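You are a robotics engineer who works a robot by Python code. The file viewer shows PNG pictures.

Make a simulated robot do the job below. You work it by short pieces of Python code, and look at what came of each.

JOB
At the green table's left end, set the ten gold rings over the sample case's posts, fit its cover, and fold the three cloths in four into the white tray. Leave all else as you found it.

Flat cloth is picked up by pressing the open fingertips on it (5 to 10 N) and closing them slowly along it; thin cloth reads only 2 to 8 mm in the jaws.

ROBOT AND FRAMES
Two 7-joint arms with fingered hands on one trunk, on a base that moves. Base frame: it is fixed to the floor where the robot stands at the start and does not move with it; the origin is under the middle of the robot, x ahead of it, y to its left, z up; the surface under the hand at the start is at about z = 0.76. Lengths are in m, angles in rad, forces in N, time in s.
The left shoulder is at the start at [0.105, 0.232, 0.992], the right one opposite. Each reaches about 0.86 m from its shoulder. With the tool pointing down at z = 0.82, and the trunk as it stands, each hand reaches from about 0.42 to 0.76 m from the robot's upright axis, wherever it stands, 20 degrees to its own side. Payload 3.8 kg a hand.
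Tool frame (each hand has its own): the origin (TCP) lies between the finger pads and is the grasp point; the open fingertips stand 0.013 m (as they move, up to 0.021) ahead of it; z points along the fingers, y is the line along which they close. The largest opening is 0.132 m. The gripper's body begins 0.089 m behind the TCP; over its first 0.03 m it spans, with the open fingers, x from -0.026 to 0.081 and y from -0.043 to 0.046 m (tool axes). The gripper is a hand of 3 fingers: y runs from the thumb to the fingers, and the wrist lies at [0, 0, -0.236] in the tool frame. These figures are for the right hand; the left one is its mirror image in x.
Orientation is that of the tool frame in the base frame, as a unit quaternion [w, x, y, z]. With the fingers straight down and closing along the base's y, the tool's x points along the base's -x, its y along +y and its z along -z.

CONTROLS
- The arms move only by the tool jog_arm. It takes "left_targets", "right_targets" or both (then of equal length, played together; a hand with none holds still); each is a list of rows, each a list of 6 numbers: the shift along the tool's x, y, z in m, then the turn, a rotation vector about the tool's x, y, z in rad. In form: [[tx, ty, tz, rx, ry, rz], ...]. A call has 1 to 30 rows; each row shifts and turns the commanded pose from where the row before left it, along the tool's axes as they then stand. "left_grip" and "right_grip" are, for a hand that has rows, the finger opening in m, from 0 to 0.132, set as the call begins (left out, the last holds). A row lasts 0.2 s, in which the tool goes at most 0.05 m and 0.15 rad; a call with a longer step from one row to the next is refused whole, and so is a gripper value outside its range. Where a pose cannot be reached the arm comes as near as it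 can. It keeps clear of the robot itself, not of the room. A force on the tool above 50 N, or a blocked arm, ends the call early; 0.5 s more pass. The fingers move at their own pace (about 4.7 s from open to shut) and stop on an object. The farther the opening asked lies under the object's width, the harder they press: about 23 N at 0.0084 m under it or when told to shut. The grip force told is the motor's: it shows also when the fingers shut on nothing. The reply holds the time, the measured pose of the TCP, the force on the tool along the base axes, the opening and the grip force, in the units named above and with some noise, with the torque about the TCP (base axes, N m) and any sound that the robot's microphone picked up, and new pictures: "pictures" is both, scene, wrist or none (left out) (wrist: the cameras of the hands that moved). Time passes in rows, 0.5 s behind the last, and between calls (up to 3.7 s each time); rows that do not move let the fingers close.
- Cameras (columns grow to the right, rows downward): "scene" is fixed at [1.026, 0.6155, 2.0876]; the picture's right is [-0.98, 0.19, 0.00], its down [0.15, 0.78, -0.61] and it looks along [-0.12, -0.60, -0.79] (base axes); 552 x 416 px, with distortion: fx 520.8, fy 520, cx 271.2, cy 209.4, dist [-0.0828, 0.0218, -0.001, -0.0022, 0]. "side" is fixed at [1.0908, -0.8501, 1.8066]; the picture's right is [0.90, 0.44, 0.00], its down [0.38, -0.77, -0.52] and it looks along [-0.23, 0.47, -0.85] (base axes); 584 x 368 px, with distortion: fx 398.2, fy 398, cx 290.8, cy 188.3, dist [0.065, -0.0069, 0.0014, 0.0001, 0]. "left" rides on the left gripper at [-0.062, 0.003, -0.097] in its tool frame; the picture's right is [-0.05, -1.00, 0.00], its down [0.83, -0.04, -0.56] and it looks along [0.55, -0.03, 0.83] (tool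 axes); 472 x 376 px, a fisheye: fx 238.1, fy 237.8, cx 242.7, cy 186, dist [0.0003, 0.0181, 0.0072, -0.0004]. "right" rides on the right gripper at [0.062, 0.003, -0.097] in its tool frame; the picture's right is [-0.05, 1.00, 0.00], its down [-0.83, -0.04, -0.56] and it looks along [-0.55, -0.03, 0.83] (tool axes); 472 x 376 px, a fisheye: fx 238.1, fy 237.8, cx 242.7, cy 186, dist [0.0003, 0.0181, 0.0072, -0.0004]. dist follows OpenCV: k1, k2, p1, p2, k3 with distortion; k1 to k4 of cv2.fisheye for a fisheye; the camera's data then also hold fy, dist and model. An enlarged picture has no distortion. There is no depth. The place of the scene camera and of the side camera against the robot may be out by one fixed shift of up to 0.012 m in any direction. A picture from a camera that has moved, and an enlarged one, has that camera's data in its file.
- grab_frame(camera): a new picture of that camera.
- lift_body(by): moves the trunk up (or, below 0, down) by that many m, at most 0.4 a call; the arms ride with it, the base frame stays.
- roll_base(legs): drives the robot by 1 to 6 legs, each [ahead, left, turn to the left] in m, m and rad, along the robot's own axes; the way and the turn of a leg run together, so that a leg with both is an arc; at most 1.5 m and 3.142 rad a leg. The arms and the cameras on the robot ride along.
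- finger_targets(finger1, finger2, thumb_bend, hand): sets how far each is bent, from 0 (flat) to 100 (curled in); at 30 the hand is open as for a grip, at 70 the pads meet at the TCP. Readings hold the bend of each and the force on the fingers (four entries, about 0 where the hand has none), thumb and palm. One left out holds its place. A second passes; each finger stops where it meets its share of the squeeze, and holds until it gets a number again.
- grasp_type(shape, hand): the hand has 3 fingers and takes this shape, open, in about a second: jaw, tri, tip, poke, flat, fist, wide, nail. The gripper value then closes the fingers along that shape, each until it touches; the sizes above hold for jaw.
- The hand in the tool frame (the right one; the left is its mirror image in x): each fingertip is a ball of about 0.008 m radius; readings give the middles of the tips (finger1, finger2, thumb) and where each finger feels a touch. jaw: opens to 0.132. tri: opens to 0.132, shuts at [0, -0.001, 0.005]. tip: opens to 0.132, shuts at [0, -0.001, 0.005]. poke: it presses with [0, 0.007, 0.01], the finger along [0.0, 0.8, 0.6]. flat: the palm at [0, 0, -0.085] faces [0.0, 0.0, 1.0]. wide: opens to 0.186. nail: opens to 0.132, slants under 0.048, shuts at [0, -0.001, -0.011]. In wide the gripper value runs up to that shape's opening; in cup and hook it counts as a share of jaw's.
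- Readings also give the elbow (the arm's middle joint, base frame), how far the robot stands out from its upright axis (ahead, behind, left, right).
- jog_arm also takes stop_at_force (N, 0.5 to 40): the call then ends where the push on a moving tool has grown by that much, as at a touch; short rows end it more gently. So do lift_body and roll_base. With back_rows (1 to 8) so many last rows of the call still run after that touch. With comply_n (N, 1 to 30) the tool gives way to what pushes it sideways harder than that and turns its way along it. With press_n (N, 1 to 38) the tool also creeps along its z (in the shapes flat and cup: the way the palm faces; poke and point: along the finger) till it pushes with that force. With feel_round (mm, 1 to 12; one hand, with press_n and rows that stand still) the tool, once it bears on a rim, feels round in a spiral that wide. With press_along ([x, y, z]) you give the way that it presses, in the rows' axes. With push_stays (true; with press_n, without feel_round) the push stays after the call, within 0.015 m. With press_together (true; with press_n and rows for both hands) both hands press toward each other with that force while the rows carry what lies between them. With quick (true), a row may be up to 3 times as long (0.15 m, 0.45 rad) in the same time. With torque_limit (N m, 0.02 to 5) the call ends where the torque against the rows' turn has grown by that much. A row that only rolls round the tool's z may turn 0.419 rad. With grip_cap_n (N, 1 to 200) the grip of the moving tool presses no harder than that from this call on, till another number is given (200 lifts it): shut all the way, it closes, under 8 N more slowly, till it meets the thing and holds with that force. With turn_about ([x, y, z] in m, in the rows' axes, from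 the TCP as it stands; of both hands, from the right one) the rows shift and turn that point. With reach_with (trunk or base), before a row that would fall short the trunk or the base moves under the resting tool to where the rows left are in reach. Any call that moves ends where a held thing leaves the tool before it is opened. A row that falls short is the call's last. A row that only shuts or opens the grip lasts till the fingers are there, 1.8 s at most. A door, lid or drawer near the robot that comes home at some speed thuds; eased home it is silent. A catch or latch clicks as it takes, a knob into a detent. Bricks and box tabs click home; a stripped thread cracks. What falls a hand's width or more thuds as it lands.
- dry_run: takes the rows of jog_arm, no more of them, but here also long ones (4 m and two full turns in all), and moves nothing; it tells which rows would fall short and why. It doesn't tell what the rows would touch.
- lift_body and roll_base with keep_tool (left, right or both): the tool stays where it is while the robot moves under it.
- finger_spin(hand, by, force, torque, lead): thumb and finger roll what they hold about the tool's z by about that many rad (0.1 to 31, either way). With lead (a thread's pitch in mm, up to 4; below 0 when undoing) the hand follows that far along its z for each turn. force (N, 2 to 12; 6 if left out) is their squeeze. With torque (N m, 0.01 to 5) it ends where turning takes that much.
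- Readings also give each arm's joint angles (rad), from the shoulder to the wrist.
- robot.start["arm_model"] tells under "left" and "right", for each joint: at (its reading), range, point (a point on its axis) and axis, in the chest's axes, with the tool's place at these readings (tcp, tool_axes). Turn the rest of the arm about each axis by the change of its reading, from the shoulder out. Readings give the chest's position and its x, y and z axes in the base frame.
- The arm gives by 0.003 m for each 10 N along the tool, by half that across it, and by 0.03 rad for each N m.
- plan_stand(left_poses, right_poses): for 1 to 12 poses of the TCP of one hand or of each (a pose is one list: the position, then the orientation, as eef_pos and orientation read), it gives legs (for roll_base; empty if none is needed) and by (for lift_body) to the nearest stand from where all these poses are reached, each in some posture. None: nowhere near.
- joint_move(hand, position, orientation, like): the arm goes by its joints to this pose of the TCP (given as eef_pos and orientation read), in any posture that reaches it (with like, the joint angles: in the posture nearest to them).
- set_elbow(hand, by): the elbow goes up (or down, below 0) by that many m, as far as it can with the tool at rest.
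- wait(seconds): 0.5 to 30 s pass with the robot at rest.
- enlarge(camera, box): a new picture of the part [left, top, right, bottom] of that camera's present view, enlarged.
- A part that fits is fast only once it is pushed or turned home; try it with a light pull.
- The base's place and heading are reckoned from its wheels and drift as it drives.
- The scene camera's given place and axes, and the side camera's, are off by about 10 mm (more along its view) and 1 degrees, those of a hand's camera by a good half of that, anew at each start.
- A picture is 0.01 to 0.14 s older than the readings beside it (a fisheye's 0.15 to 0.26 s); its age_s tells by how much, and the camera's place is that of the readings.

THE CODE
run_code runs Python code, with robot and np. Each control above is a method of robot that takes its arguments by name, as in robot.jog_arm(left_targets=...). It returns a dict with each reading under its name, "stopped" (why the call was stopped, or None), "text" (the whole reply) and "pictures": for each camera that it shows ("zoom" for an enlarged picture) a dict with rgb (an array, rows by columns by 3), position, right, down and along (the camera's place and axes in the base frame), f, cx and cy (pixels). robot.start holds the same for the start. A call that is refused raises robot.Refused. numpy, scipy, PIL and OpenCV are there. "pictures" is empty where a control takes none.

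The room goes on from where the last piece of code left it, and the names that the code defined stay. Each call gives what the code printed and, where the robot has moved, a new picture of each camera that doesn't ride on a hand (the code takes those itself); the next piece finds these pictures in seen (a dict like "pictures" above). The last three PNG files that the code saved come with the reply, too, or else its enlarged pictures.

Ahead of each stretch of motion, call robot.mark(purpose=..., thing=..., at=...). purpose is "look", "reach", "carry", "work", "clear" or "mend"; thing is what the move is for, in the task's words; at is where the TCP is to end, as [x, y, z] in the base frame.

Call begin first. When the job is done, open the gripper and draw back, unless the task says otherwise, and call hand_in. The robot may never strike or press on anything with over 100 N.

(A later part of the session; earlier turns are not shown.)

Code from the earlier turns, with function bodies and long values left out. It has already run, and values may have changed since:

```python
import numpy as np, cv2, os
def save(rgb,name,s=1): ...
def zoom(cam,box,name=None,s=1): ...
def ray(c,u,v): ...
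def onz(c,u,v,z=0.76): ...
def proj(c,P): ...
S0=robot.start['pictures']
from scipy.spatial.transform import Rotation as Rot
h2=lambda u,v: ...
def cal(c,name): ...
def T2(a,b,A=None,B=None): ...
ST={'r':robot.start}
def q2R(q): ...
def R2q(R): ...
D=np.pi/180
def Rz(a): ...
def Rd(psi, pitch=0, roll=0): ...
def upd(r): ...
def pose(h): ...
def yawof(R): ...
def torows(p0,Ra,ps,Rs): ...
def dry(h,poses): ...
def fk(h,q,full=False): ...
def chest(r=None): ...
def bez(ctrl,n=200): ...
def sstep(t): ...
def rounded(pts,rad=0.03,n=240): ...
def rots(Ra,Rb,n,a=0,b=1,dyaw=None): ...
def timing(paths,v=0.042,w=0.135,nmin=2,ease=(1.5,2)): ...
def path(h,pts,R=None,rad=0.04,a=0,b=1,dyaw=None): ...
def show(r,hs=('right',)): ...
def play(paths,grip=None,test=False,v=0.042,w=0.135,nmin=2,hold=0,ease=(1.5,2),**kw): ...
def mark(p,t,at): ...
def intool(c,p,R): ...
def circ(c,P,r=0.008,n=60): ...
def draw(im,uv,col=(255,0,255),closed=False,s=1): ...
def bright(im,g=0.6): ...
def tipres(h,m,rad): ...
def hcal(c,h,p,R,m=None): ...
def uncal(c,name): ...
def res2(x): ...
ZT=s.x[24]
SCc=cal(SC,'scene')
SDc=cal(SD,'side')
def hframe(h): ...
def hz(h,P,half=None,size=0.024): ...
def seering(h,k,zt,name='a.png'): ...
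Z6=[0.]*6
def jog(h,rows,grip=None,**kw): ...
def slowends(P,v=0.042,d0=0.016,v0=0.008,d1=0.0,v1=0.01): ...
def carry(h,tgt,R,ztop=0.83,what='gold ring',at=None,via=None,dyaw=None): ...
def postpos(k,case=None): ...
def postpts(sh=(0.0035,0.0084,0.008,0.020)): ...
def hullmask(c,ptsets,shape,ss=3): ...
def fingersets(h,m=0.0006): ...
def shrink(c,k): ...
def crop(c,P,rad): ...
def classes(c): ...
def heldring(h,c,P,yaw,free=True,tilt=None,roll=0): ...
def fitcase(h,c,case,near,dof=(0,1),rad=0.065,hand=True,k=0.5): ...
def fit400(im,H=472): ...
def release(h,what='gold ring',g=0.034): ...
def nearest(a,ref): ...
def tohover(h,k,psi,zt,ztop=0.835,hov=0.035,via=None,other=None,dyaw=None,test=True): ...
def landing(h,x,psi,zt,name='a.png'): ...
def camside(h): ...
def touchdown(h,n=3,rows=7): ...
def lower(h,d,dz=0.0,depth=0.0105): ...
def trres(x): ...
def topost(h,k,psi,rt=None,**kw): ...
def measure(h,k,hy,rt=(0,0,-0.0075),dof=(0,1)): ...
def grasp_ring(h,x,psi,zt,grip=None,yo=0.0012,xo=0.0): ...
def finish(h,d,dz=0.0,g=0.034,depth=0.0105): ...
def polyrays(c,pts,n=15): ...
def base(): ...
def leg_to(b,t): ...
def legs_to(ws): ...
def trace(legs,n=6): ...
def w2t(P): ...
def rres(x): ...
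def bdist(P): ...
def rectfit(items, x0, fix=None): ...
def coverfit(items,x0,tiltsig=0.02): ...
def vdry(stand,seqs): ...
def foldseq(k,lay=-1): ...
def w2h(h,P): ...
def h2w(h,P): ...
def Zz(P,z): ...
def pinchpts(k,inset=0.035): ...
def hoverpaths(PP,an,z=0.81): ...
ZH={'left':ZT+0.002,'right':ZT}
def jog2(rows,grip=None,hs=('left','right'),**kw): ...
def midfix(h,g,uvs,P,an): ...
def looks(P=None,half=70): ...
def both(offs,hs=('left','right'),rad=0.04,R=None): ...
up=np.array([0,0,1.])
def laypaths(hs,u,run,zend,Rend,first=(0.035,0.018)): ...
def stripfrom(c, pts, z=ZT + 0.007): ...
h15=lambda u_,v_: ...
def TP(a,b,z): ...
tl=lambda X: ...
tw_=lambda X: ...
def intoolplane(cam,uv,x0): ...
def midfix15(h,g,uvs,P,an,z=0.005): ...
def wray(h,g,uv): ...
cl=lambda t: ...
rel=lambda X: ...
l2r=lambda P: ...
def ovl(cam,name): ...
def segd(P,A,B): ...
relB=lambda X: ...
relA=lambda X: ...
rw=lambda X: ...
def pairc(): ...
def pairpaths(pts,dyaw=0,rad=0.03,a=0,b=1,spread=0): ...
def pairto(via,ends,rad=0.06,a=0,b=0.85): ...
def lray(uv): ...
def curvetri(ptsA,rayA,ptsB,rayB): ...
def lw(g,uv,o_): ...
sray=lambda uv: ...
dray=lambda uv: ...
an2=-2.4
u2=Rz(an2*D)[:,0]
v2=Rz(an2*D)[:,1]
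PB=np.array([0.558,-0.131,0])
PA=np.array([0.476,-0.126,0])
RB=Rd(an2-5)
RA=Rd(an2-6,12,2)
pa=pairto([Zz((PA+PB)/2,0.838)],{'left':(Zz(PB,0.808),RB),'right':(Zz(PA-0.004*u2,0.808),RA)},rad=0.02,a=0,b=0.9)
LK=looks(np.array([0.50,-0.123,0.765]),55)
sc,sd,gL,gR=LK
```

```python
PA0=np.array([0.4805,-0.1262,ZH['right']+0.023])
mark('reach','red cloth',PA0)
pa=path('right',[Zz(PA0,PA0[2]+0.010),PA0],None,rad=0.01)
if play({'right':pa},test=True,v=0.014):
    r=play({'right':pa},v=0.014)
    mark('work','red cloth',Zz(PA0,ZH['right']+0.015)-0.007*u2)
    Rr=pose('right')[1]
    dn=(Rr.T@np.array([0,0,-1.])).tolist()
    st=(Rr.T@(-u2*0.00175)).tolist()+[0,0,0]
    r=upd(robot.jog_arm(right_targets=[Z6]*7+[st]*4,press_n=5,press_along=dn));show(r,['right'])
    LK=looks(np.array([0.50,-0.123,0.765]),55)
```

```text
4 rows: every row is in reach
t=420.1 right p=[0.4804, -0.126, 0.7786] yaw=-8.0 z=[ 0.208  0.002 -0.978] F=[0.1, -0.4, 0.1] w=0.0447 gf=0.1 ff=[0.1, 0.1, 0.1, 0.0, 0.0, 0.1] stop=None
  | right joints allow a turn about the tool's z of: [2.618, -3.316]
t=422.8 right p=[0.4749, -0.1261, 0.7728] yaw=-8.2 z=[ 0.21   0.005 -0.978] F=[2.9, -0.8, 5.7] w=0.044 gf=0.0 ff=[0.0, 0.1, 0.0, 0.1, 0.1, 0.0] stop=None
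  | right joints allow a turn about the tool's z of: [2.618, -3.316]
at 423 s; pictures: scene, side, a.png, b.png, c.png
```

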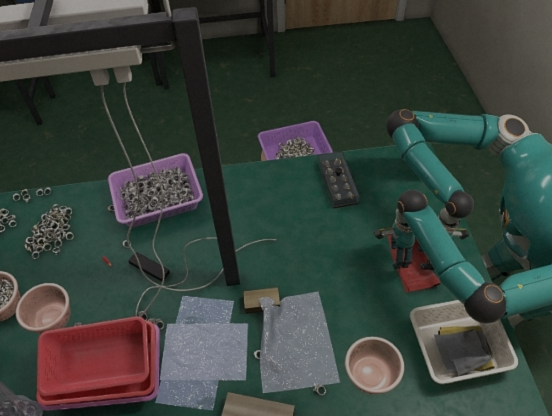

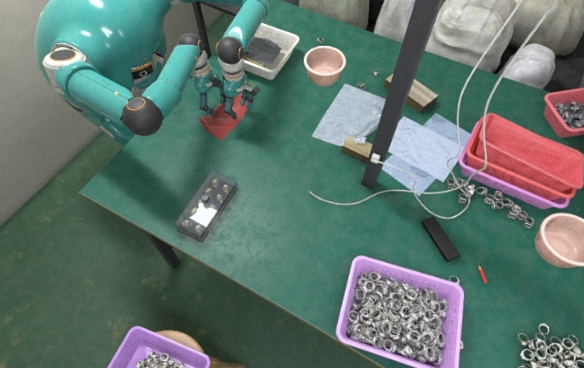

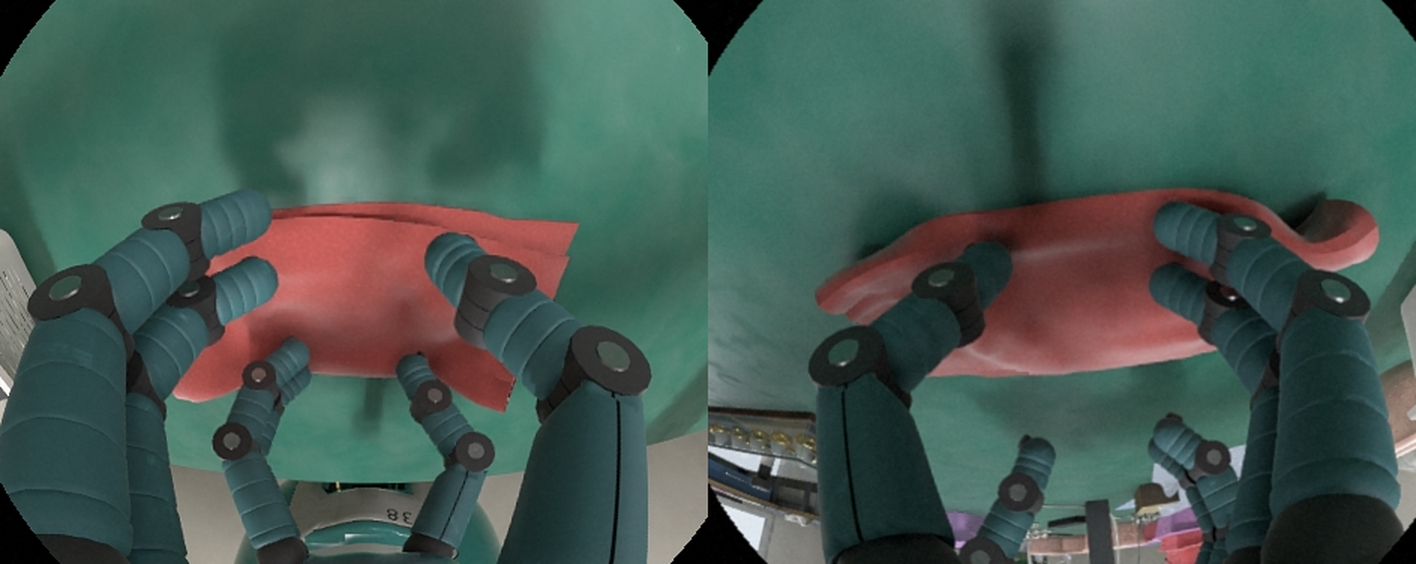

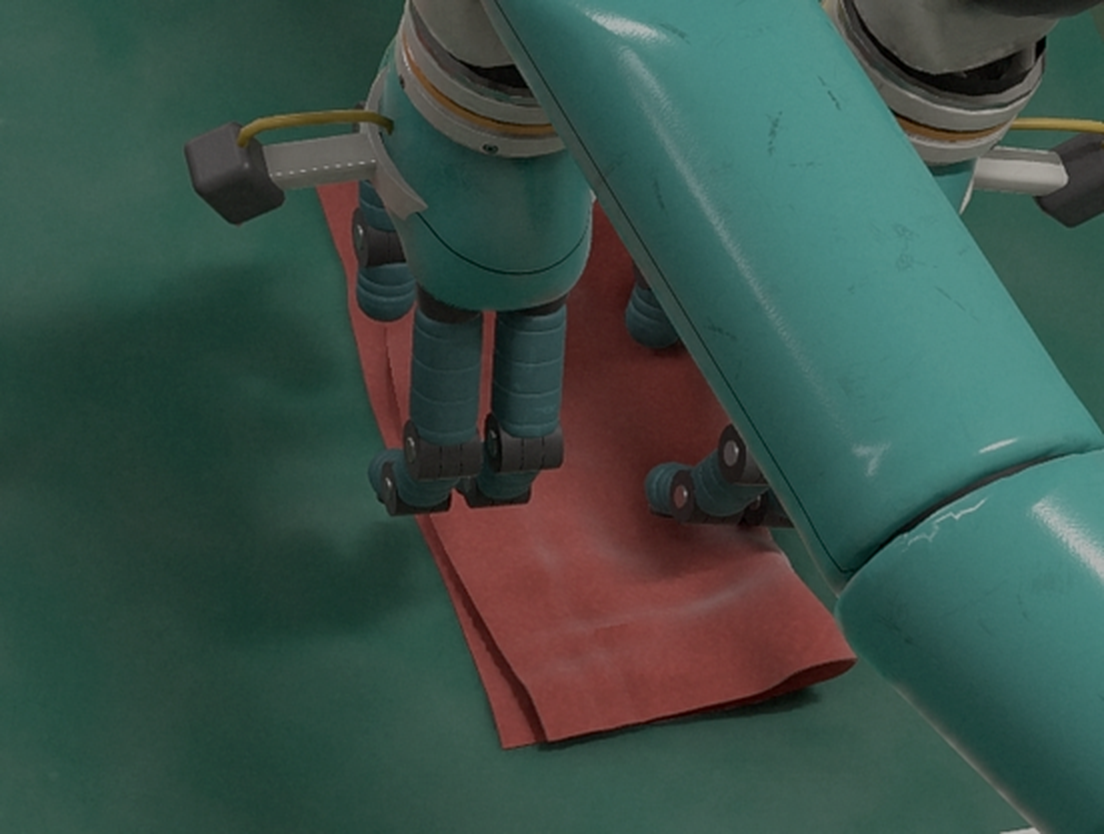

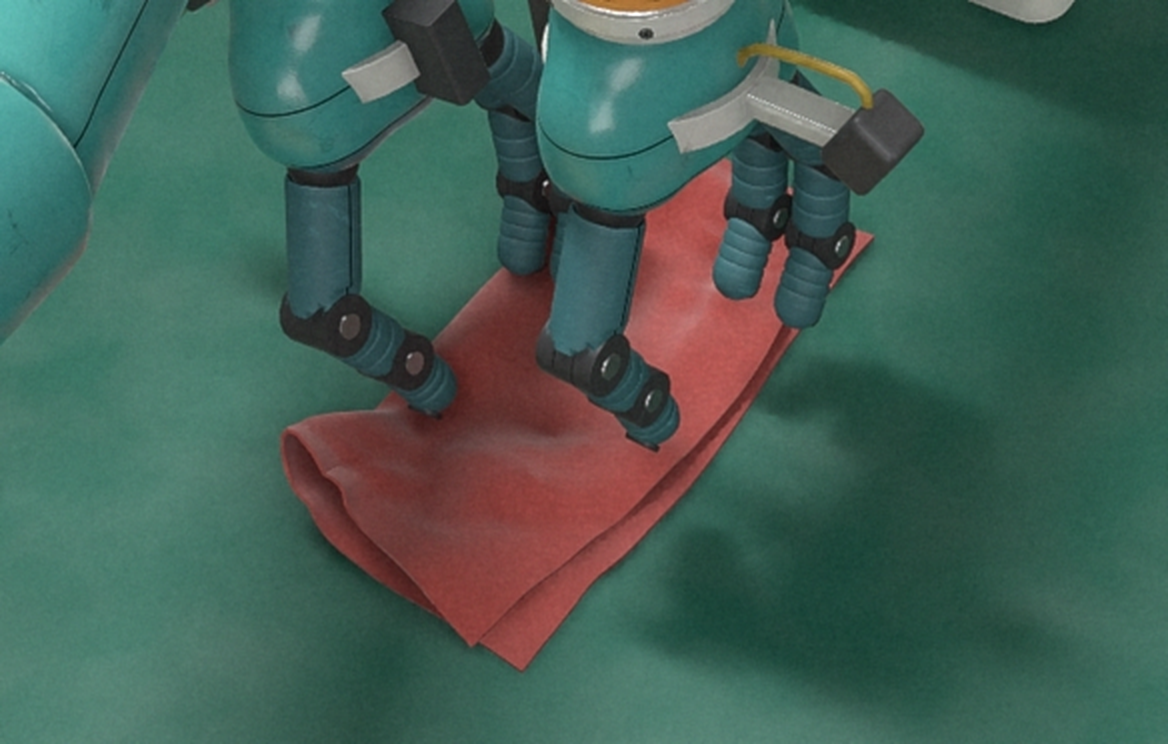

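```python
sc,sd,gL,gR=LK
zL=hz('left',[150,100,350,200]) if False else None
```

```text
at 423 s; pictures: none, as the robot has not moved
```

```python
zL=hz('left',np.array([0.553,-0.131,0.76]),half=80)
save(bright(zL['rgb'],0.9),'a.png',2)
q=looks.__globals__
def zz(cam,c,P,hw):
    uv=proj(c,P)[0];H,W=S0[cam]['rgb'].shape[:2];hh=hw*H/W
    return cal(zoom(cam,[uv[0]-hw,uv[1]-hh,uv[0]+hw,uv[1]+hh]),cam)
sc2=zz('scene',SCc,np.array([0.545,-0.125,0.76]),46);sd2=zz('side',SDc,np.array([0.545,-0.125,0.76]),48)
save(bright(sc2['rgb'],0.7),'b.png',2);save(sd2['rgb'],'c.png',2)
print(zL['rgb'].shape)
```

```text
(472, 472, 3)
at 423 s; pictures: a.png, b.png, c.png
```

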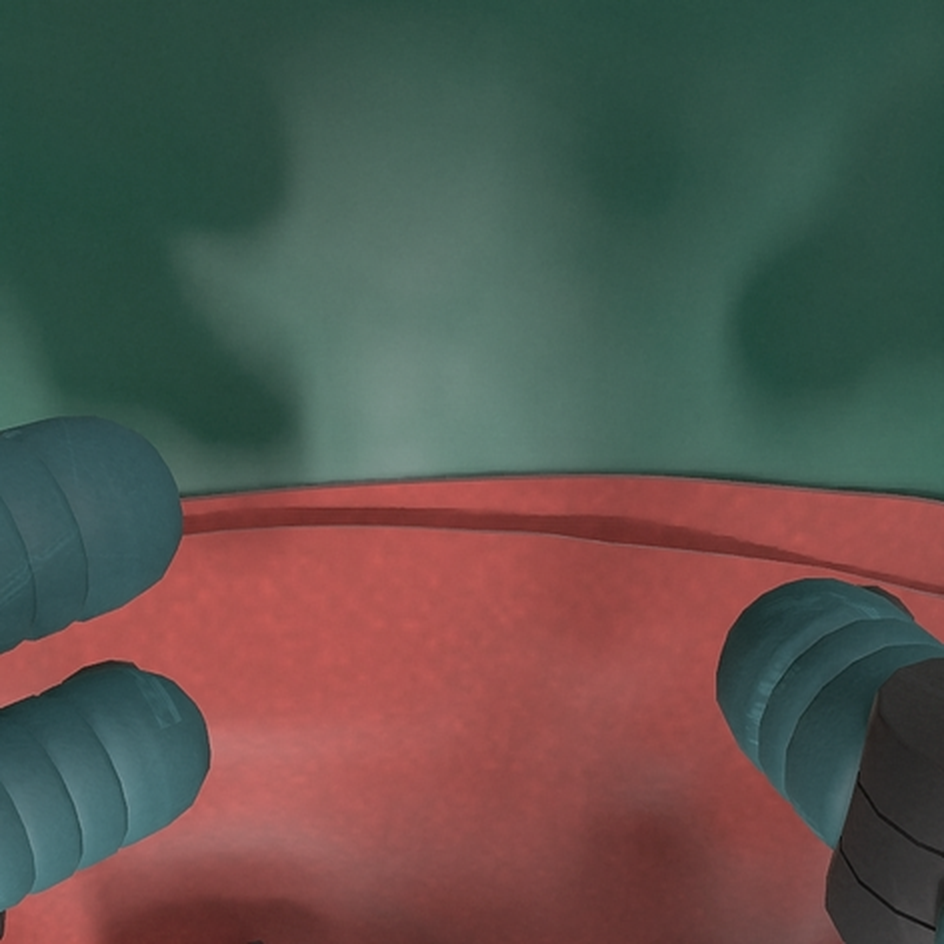

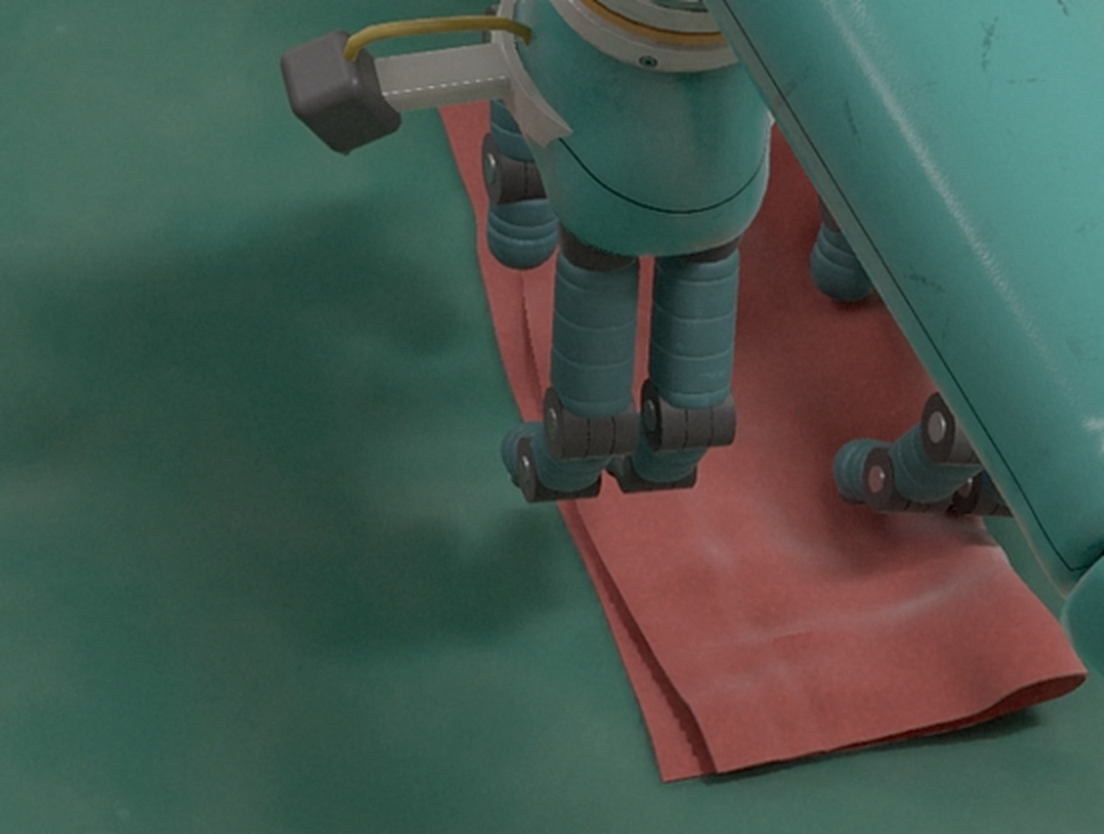

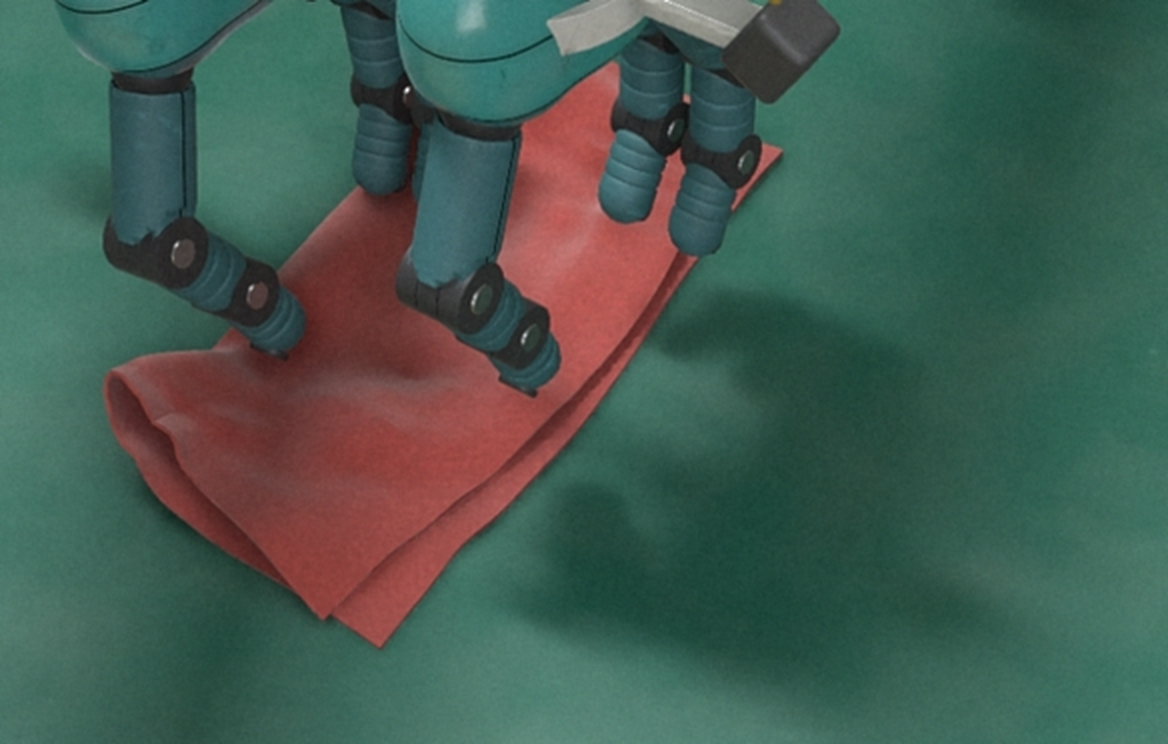

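```python
bot=[(185,497),(300,487),(450,478),(600,475),(750,483),(900,494)]
top=[(185,533),(300,526),(450,528),(600,539),(750,557),(900,585)]
print('bot',[np.round(onz(zL,*h2(*p),ZH['left']+0.0015),4).tolist() for p in bot])
for z in(0.004,0.007):print('top',z,[np.round(onz(zL,*h2(*p),ZH['left']+z),4).tolist() for p in top])
# world, by fixed cameras
sb=[(441,108),(470,200),(480,265),(500,355),(525,418),(562,510),(600,600),(640,710),(666,781)]
st_=[(520,268),(524,320),(538,385),(578,505),(610,570),(650,640),(690,705),(716,771)]
db=[(381,648),(420,600),(465,543),(530,482),(600,400),(660,312),(697,258),(783,151)]
dt=[(324,620),(375,565),(440,512),(500,463),(560,408),(620,345),(680,255)]
print('bottom world',np.round(curvetri(sb[1:],lambda p:ray(sc2,*h2(*p)),db,lambda p:ray(sd2,*h2(*p))),4))
print('top world',np.round(curvetri(st_,lambda p:ray(sc2,*h2(*p)),dt,lambda p:ray(sd2,*h2(*p))),4))
print('bottom world onz scene',[np.round(onz(sc2,*h2(*p),ZT+0.0015),4).tolist() for p in sb])
print('top world onz scene',[np.round(onz(sc2,*h2(*p),ZT+0.005),4).tolist() for p in st_])
print('bottom world onz side',[np.round(onz(sd2,*h2(*p),ZT+0.0015),4).tolist() for p in db])
print('top world onz side',[np.round(onz(sd2,*h2(*p),ZT+0.005),4).tolist() for p in dt])
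```

```text
bot [[0.5575, -0.0961, 0.7591], [0.5578, -0.1099, 0.7591], [0.5576, -0.1278, 0.7591], [0.5566, -0.1454, 0.7591], [0.5543, -0.1631, 0.7591], [0.5516, -0.181, 0.7591]]
top 0.004 [[0.554, -0.0959, 0.7616], [0.5539, -0.1096, 0.7616], [0.5523, -0.1273, 0.7616], [0.5496, -0.145, 0.7616], [0.5459, -0.163, 0.7616], [0.5408, -0.1814, 0.7616]]
top 0.007 [[0.5553, -0.0968, 0.7646], [0.5552, -0.1103, 0.7646], [0.5537, -0.1276, 0.7646], [0.551, -0.1449, 0.7646], [0.5474, -0.1624, 0.7646], [0.5424, -0.1805, 0.7646]]
bottom world [[ 0.5395 -0.1975  0.7539  0.    ]
 [ 0.5453 -0.1752  0.7582  0.    ]
 [ 0.5499 -0.1473  0.7595  0.    ]
 [ 0.5483 -0.131   0.7542  0.    ]
 [ 0.5484 -0.1032  0.7544  0.    ]
 [ 0.5484 -0.0762  0.7552  0.    ]
 [ 0.5493 -0.0451  0.7544  0.    ]
 [ 0.5493 -0.0262  0.7524  0.    ]]
Traceback (most recent call last):
  File "code163", line 11, in <module>
    print('top world',np.round(curvetri(st_,lambda p:ray(sc2,*h2(*p)),dt,lambda p:ray(sd2,*h2(*p))),4))
                               ~~~~~~~~^^^^^^^^^^^^^^^^^^^^^^^^^^^^^^^^^^^^^^^^^^^^^^^^^^^^^^^^^^^^
  File "code149", line 9, in curvetri
    x=min(c,key=lambda x:x[1][0]);out.append(np.r_[x[0],x[1][0]])
ValueError: min() iterable argument is empty
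at 423 s; pictures: none, as the robot has not moved
```

```python
pA,RA_=pose('right')
pts=[pA-0.002*u2+up*0.0055,pA-0.006*u2+up*0.009,pA-0.012*u2+up*0.0105]
mark('work','red cloth',pts[-1])
r=play({'right':path('right',pts,None,rad=0.003)},v=0.003,nmin=5)
LK=looks(np.array([0.50,-0.123,0.765]),55)
sc,sd,gL,gR=LK
zL=hz('left',np.array([0.553,-0.131,0.76]),half=80);save(bright(zL['rgb'],0.9),'b.png',2)
```

```text
t=424.6 right p=[0.4622, -0.1259, 0.7816] yaw=-8.0 z=[ 0.21   0.004 -0.978] F=[0.5, -0.5, -0.1] w=0.044 gf=0.0 ff=[0.0, 0.1, 0.0, 0.0, 0.0, 0.0] stop=None
  | right joints allow a turn about the tool's z of: [2.618, -3.316]
at 425 s; pictures: scene, side, a.png, c.png, b.png
```

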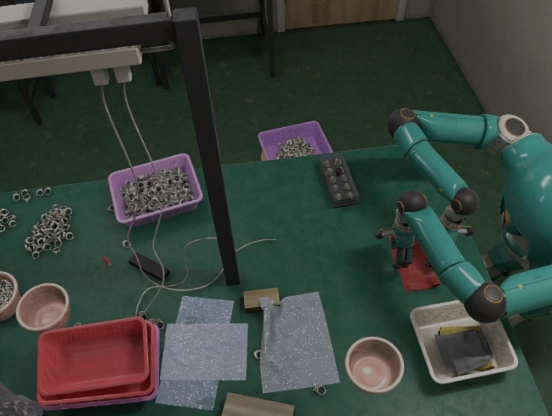

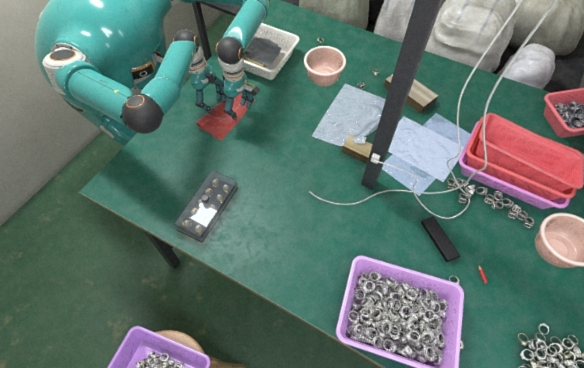

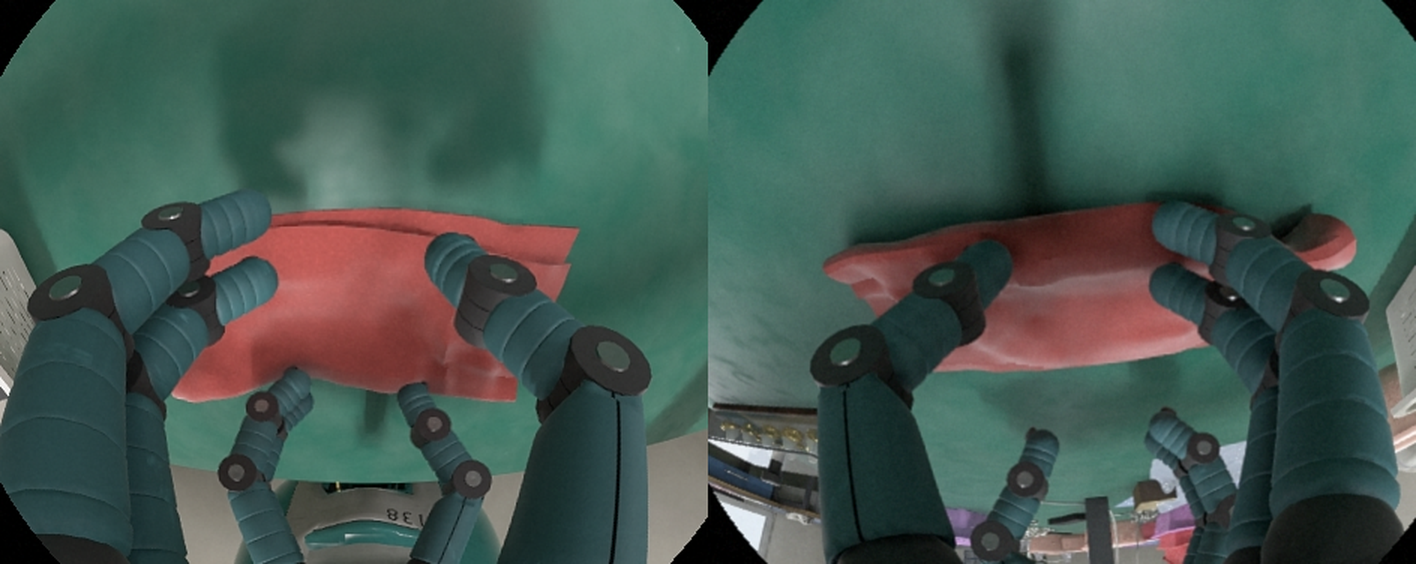

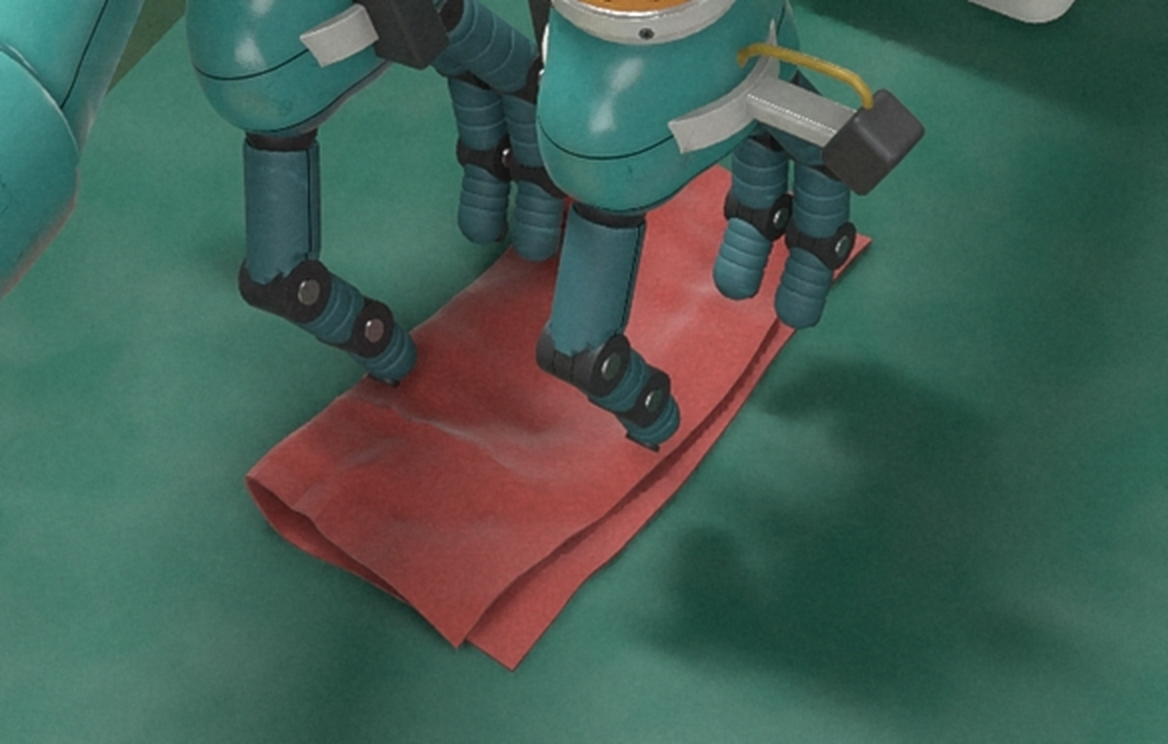

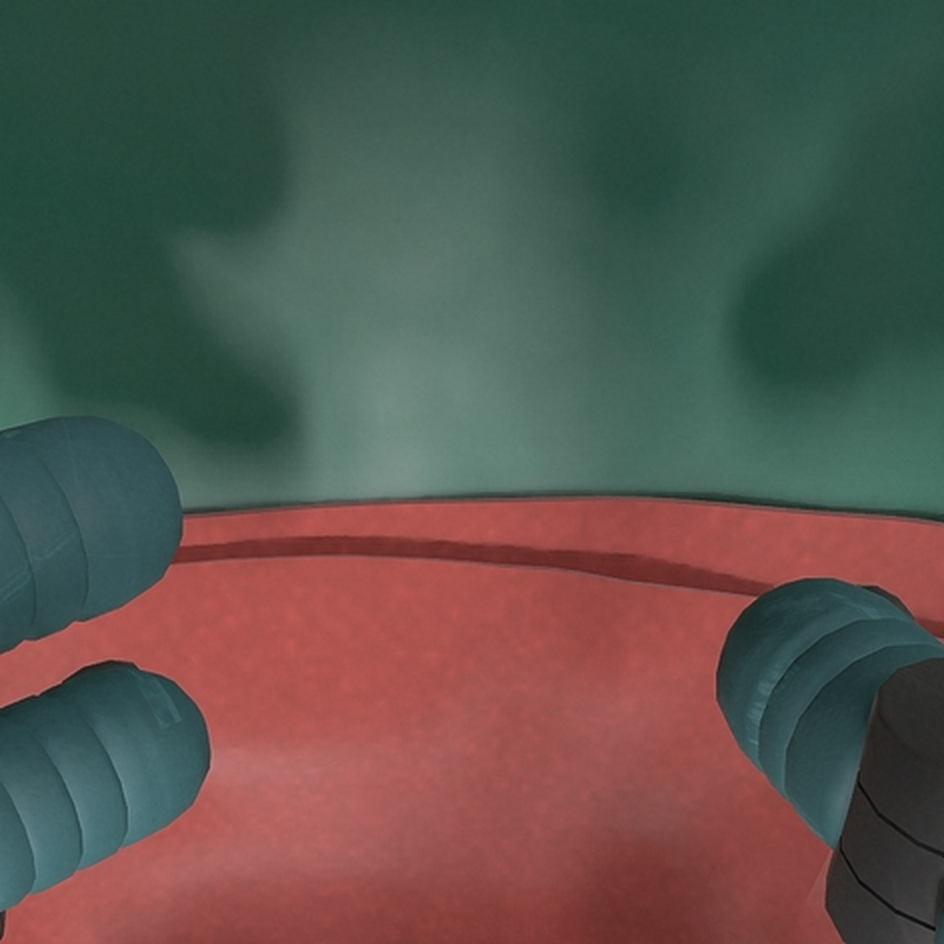

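```python
bot=[(185,516),(300,507),(450,500),(600,496),(700,500),(770,508),(900,517)]
top=[(175,562),(300,556),(450,561),(600,576),(700,589),(760,597)]
Bt=np.array([onz(zL,*h2(*p),ZH['left']+0.001) for p in bot]);print('bot',np.round(Bt,4).tolist())
for z in(0.003,0.006):print('top',z,[np.round(onz(zL,*h2(*p),ZH['left']+z),4).tolist() for p in top])
print('corners L',np.round(onz(gL,*h15(578,229),ZH['left']+0.001),4),np.round(onz(gL,*h15(569,264),ZH['left']+0.004),4))
for z in(0.004,0.008):
    print('R crease',z,[np.round(onz(gR,*h15(p[0]-708,p[1]),ZH['right']+z),4).tolist() for p in[(824,265),(900,240),(985,224),(1085,210),(1160,201)]])
def tipsw(h,P,R): return np.round(np.array([P+R@np.array(t) for t in ST['r'][h+'_fingertips']]),4)
print('A tips',tipsw('right',*pose('right')).tolist())
RB2=Rd(an2-5,-5,2.2)
print('B tips',tipsw('left',np.array([0.5518,-0.1315,0.775]),RB2).tolist())
# strip ends (world)
print(T2((0,0),(0,0),sc,sd) if False else '')
print('side corners',[np.round(onz(sd,*h2(*p),ZT+z),4).tolist() for p,z in[((514,669),0.001),((457,648),0.004),((870,238),0.001),((246,479),0.015)]])
```

```text
bot [[0.555, -0.0953, 0.7586], [0.5552, -0.1093, 0.7586], [0.5547, -0.1273, 0.7586], [0.5539, -0.1453, 0.7586], [0.5525, -0.1572, 0.7586], [0.5509, -0.1656, 0.7586], [0.5485, -0.1813, 0.7586]]
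top 0.003 [[0.55, -0.0934, 0.7606], [0.5497, -0.1087, 0.7606], [0.5477, -0.1267, 0.7606], [0.5443, -0.1448, 0.7606], [0.5417, -0.1571, 0.7606], [0.54, -0.1645, 0.7606]]
top 0.006 [[0.5514, -0.0944, 0.7636], [0.5511, -0.1093, 0.7636], [0.5491, -0.127, 0.7636], [0.5458, -0.1447, 0.7636], [0.5432, -0.1567, 0.7636], [0.5416, -0.1639, 0.7636]]
corners L [ 0.5407 -0.2364  0.7586] [ 0.5228 -0.2339  0.7616]
R crease 0.004 [[0.4538, -0.2372, 0.7596], [0.4514, -0.193, 0.7596], [0.453, -0.1577, 0.7596], [0.4552, -0.1221, 0.7596], [0.4565, -0.0957, 0.7596]]
R crease 0.008 [[0.451, -0.2325, 0.7636], [0.4487, -0.19, 0.7636], [0.4503, -0.1562, 0.7636], [0.4524, -0.122, 0.7636], [0.4537, -0.0966, 0.7636]]
A tips [[0.4559, -0.0943, 0.775], [0.4788, -0.0968, 0.7796], [0.4587, -0.1581, 0.777]]
B tips [[0.5672, -0.102, 0.7696], [0.5437, -0.0994, 0.7718], [0.5476, -0.1611, 0.7701]]

side corners [[0.5363, -0.2305, 0.7566], [0.5178, -0.2329, 0.7596], [0.5507, -0.0247, 0.7566], [0.4292, -0.2105, 0.7706]]
at 425 s; pictures: none, as the robot has not moved
```

```python
PB2=np.array([0.5513,-0.134,ZH['left']+0.019]);PA2=np.array([0.4665,-0.127,0.7805]);RA2=Rd(an2-6,12,3.3)
mark('reach','red cloth',PB2)
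P={'left':path('left',[Zz(PB2,PB2[2]+0.012),PB2],RB2,rad=0.008,a=0,b=0.7),'right':path('right',[PA2],RA2)}
if play(P,test=True,v=0.01):
    r=play(P,v=0.01)
    LK=looks(np.array([0.50,-0.123,0.765]),55);sc,sd,gL,gR=LK
    zL=hz('left',np.array([0.550,-0.134,0.76]),half=95);save(bright(zL['rgb'],0.9),'b.png',2)
    print('B tips',tipsw('left',*pose('left')).tolist(),'A tips',tipsw('right',*pose('right')).tolist())
```

```text
5 rows: every row is in reach
t=425.9 left p=[0.5513, -0.1334, 0.7761] yaw=-7.1 z=[-0.081  0.049 -0.996] F=[-0.2, 0.5, 0.1] w=0.0449 gf=0.2 ff=[0.1, 0.1, 0.1, 0.1, 0.0, 0.1] stop=None
t=425.9 right p=[0.4658, -0.1269, 0.7807] yaw=-8.3 z=[ 0.211  0.025 -0.977] F=[0.1, -0.1, 0.4] w=0.044 gf=0.1 ff=[0.0, 0.1, 0.0, 0.0, 0.1, 0.1] stop=None
  | left joints allow a turn about the tool's z of: [2.618, -3.316] | right joints allow a turn about the tool's z of: [2.618, -3.316]
B tips [[0.5666, -0.1039, 0.7707], [0.5431, -0.1013, 0.7729], [0.5473, -0.1631, 0.7711]] A tips [[0.4595, -0.0951, 0.7748], [0.4824, -0.0977, 0.7794], [0.462, -0.1582, 0.775]]
at 426 s; pictures: scene, side, a.png, c.png, b.png
```

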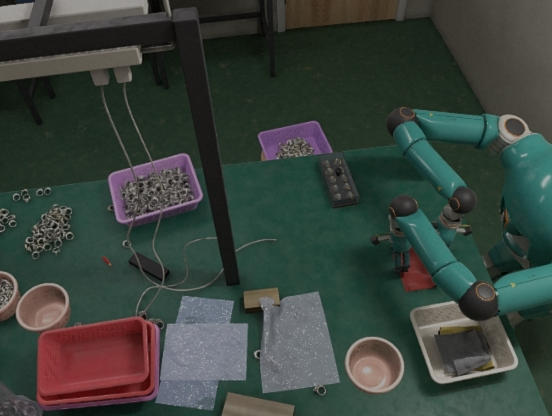

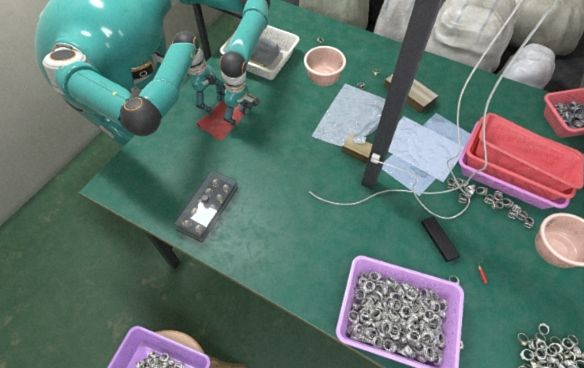

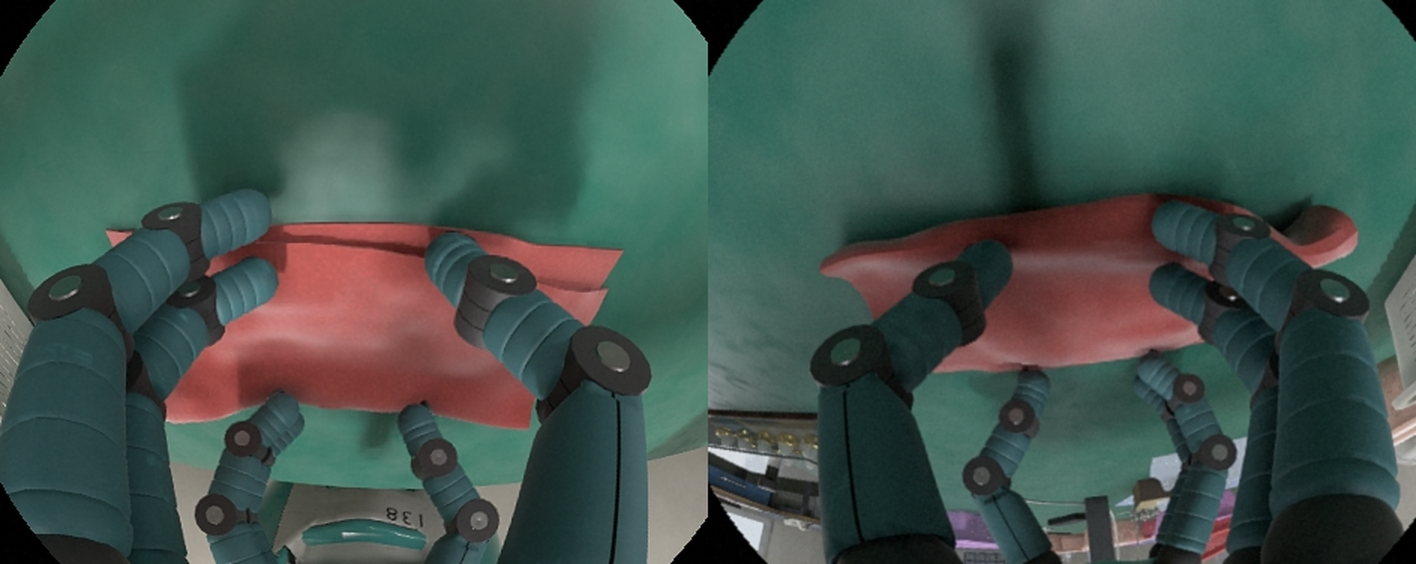

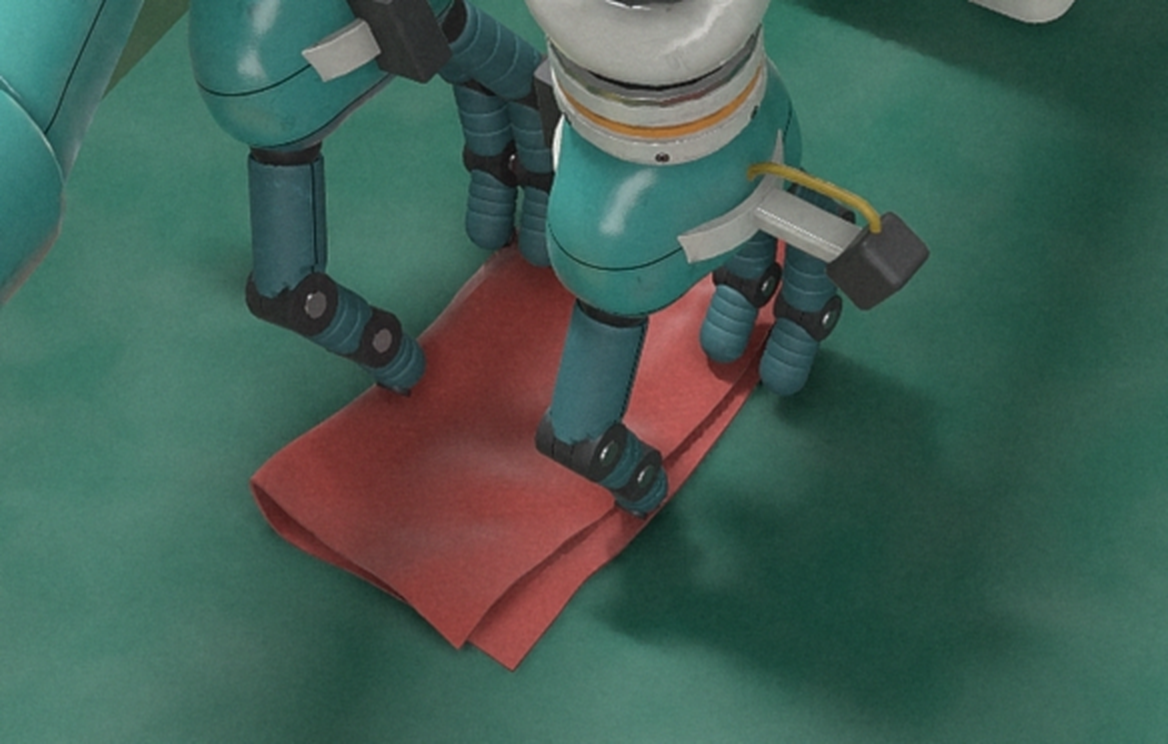

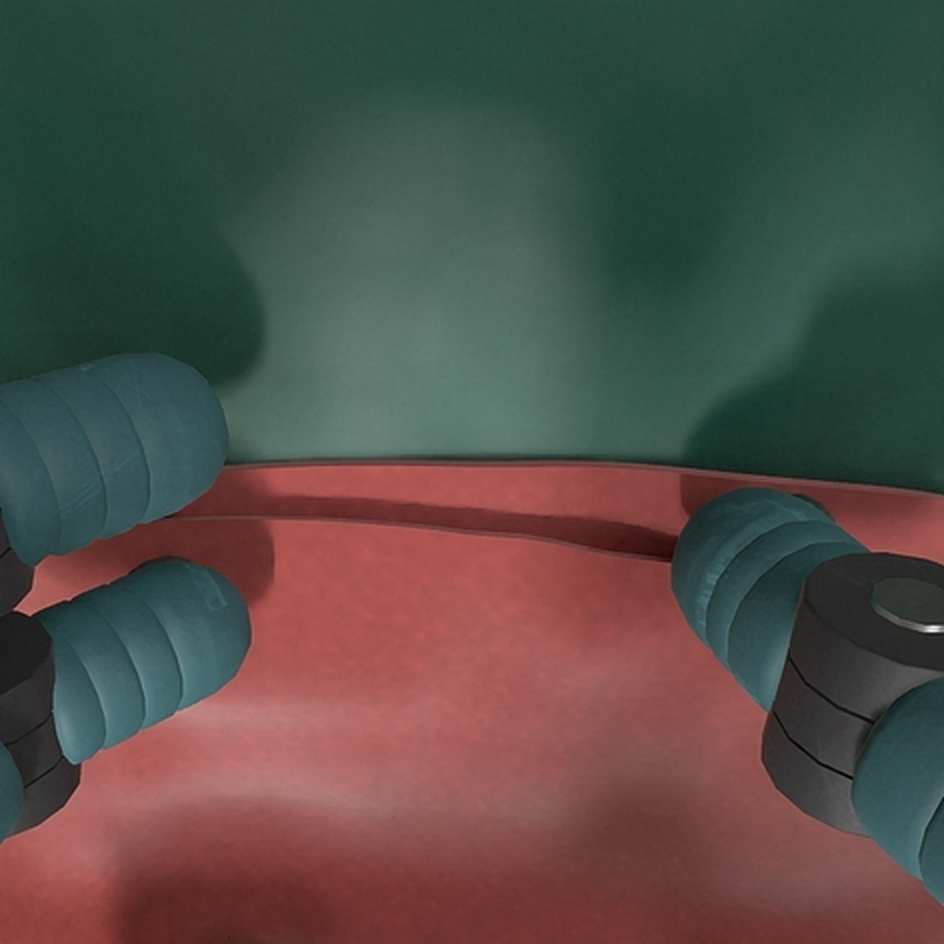

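```python
bot=[(232,465),(400,461),(600,462),(680,467),(760,476),(850,485)]
top=[(180,518),(300,518),(450,530),(600,550),(670,561)]
print('bot',[np.round(onz(zL,*h2(*p),ZH['left']+0.001),4).tolist() for p in bot])
for z in(0.003,0.006):print('top',z,[np.round(onz(zL,*h2(*p),ZH['left']+z),4).tolist() for p in top])
tp=tipsw('left',*pose('left'))
print('tips proj',np.round(proj(zL,tp)*2+0.5,0).tolist())
print('tips seen',[np.round(onz(zL,*h2(*p),t[2]),4).tolist() for p,t in zip([(150,428),(182,622),(745,562)],tp)],tp.tolist())
for z in(0.004,0.008):
    print('R crease',z,[np.round(onz(gR,*h15(p[0]-708,p[1]),ZH['right']+z),4).tolist() for p in[(821,268),(900,236),(985,217),(1085,202),(1160,194)]])
print('L corners',[np.round(onz(gL,*h15(*p),ZH['left']+0.001),4).tolist() for p in[(107,230),(622,251)]])
```

```text
bot [[0.5557, -0.1057, 0.7586], [0.5553, -0.1251, 0.7586], [0.554, -0.1475, 0.7586], [0.5529, -0.1565, 0.7586], [0.5512, -0.1654, 0.7586], [0.5496, -0.1755, 0.7586]]
top 0.003 [[0.5502, -0.0987, 0.7606], [0.5495, -0.1128, 0.7606], [0.547, -0.13, 0.7606], [0.5434, -0.1473, 0.7606], [0.5414, -0.1555, 0.7606]]
top 0.006 [[0.5521, -0.1001, 0.7636], [0.5514, -0.1138, 0.7636], [0.549, -0.1305, 0.7636], [0.5455, -0.1473, 0.7636], [0.5436, -0.1552, 0.7636]]
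tips proj [[157.0, 432.0], [189.0, 632.0], [754.0, 571.0]]
tips seen [[0.567, -0.1033, 0.7707], [0.5445, -0.1009, 0.7729], [0.5485, -0.1621, 0.7711]] [[0.5666, -0.1039, 0.7707], [0.5431, -0.1013, 0.7729], [0.5473, -0.1631, 0.7711]]
R crease 0.004 [[0.4562, -0.2369, 0.7596], [0.4516, -0.191, 0.7596], [0.4526, -0.1568, 0.7596], [0.4549, -0.1222, 0.7596], [0.4569, -0.0963, 0.7596]]
R crease 0.008 [[0.4534, -0.2323, 0.7636], [0.4491, -0.1882, 0.7636], [0.45, -0.1554, 0.7636], [0.4522, -0.1222, 0.7636], [0.4542, -0.0973, 0.7636]]
L corners [[0.5611, -0.0327, 0.7586], [0.5411, -0.2361, 0.7586]]
at 426 s; pictures: none, as the robot has not moved
```

```python
pL,RL_=pose('left');pR,RR_=pose('right')
mark('work','red cloth',pL+0.021*v2-up*0.004)
r=upd(robot.jog_arm(left_targets=[(RL_.T@np.array([-0.001,0,0])).tolist()+[0,0,0]]+[Z6]*6,right_targets=[Z6]*7,press_n=6));show(r,['left','right'])
def sweep(h,Ra,Rb,n=8,L=0.021):
    p,R=pose(h);d=R[:,1].copy();d[2]=0;d/=np.linalg.norm(d)
    rv=Rot.from_matrix(Ra.T@Rb).as_rotvec()/n;rows=[];Rc=R.copy()
    for i in range(n):
        rows.append((Rc.T@(d*L/n)).tolist()+rv.tolist());Rc=Rc@Rot.from_rotvec(rv).as_matrix()
    return rows+[Z6]*3
if not r['stopped']:
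    r=upd(robot.jog_arm(left_targets=sweep('left',RB2,Rd(an2-5,-5,5.2)),right_targets=sweep('right',RA2,Rd(an2-6,12,4.8)),left_grip=0,right_grip=0,press_n=6,grip_cap_n=8));show(r,['left','right'])
LK=looks(np.array([0.50,-0.11,0.765]),55);sc,sd,gL,gR=LK
```

```text
t=427.5 left p=[0.5501, -0.1341, 0.773] yaw=-7.0 z=[-0.08   0.039 -0.996] F=[0.2, 1.1, 6.2] w=0.0451 gf=0.1 ff=[0.0, 0.0, 0.1, 0.1, 0.3, 0.1] stop=None
t=427.5 right p=[0.4679, -0.1266, 0.7727] yaw=-8.3 z=[ 0.215  0.029 -0.976] F=[0.7, -0.2, 4.6] w=0.0447 gf=0.1 ff=[0.1, 0.0, 0.1, 0.0, 3.1, 0.0] stop=None
  | left joints allow a turn about the tool's z of: [2.618, -3.316] | right joints allow a turn about the tool's z of: [2.618, -3.316]
t=430.2 left p=[0.5519, -0.1143, 0.7745] yaw=-7.6 z=[-0.07   0.089 -0.994] F=[-0.6, -1.8, 5.6] w=0.009 gf=6.8 ff=[0.0, 0.0, 0.1, 0.0, 0.1, 0.1] stop=None
t=430.2 right p=[0.4715, -0.1055, 0.7732] yaw=-8.7 z=[ 0.219  0.054 -0.974] F=[0.4, 0.3, 4.3] w=0.0006 gf=7.8 ff=[0.6, 0.0, 0.0, 0.1, 0.0, 0.0] stop=None
  | left joints allow a turn about the tool's z of: [2.618, -3.316] | right joints allow a turn about the tool's z of: [2.618, -3.491]
at 430 s; pictures: scene, side, a.png, b.png, c.png
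```

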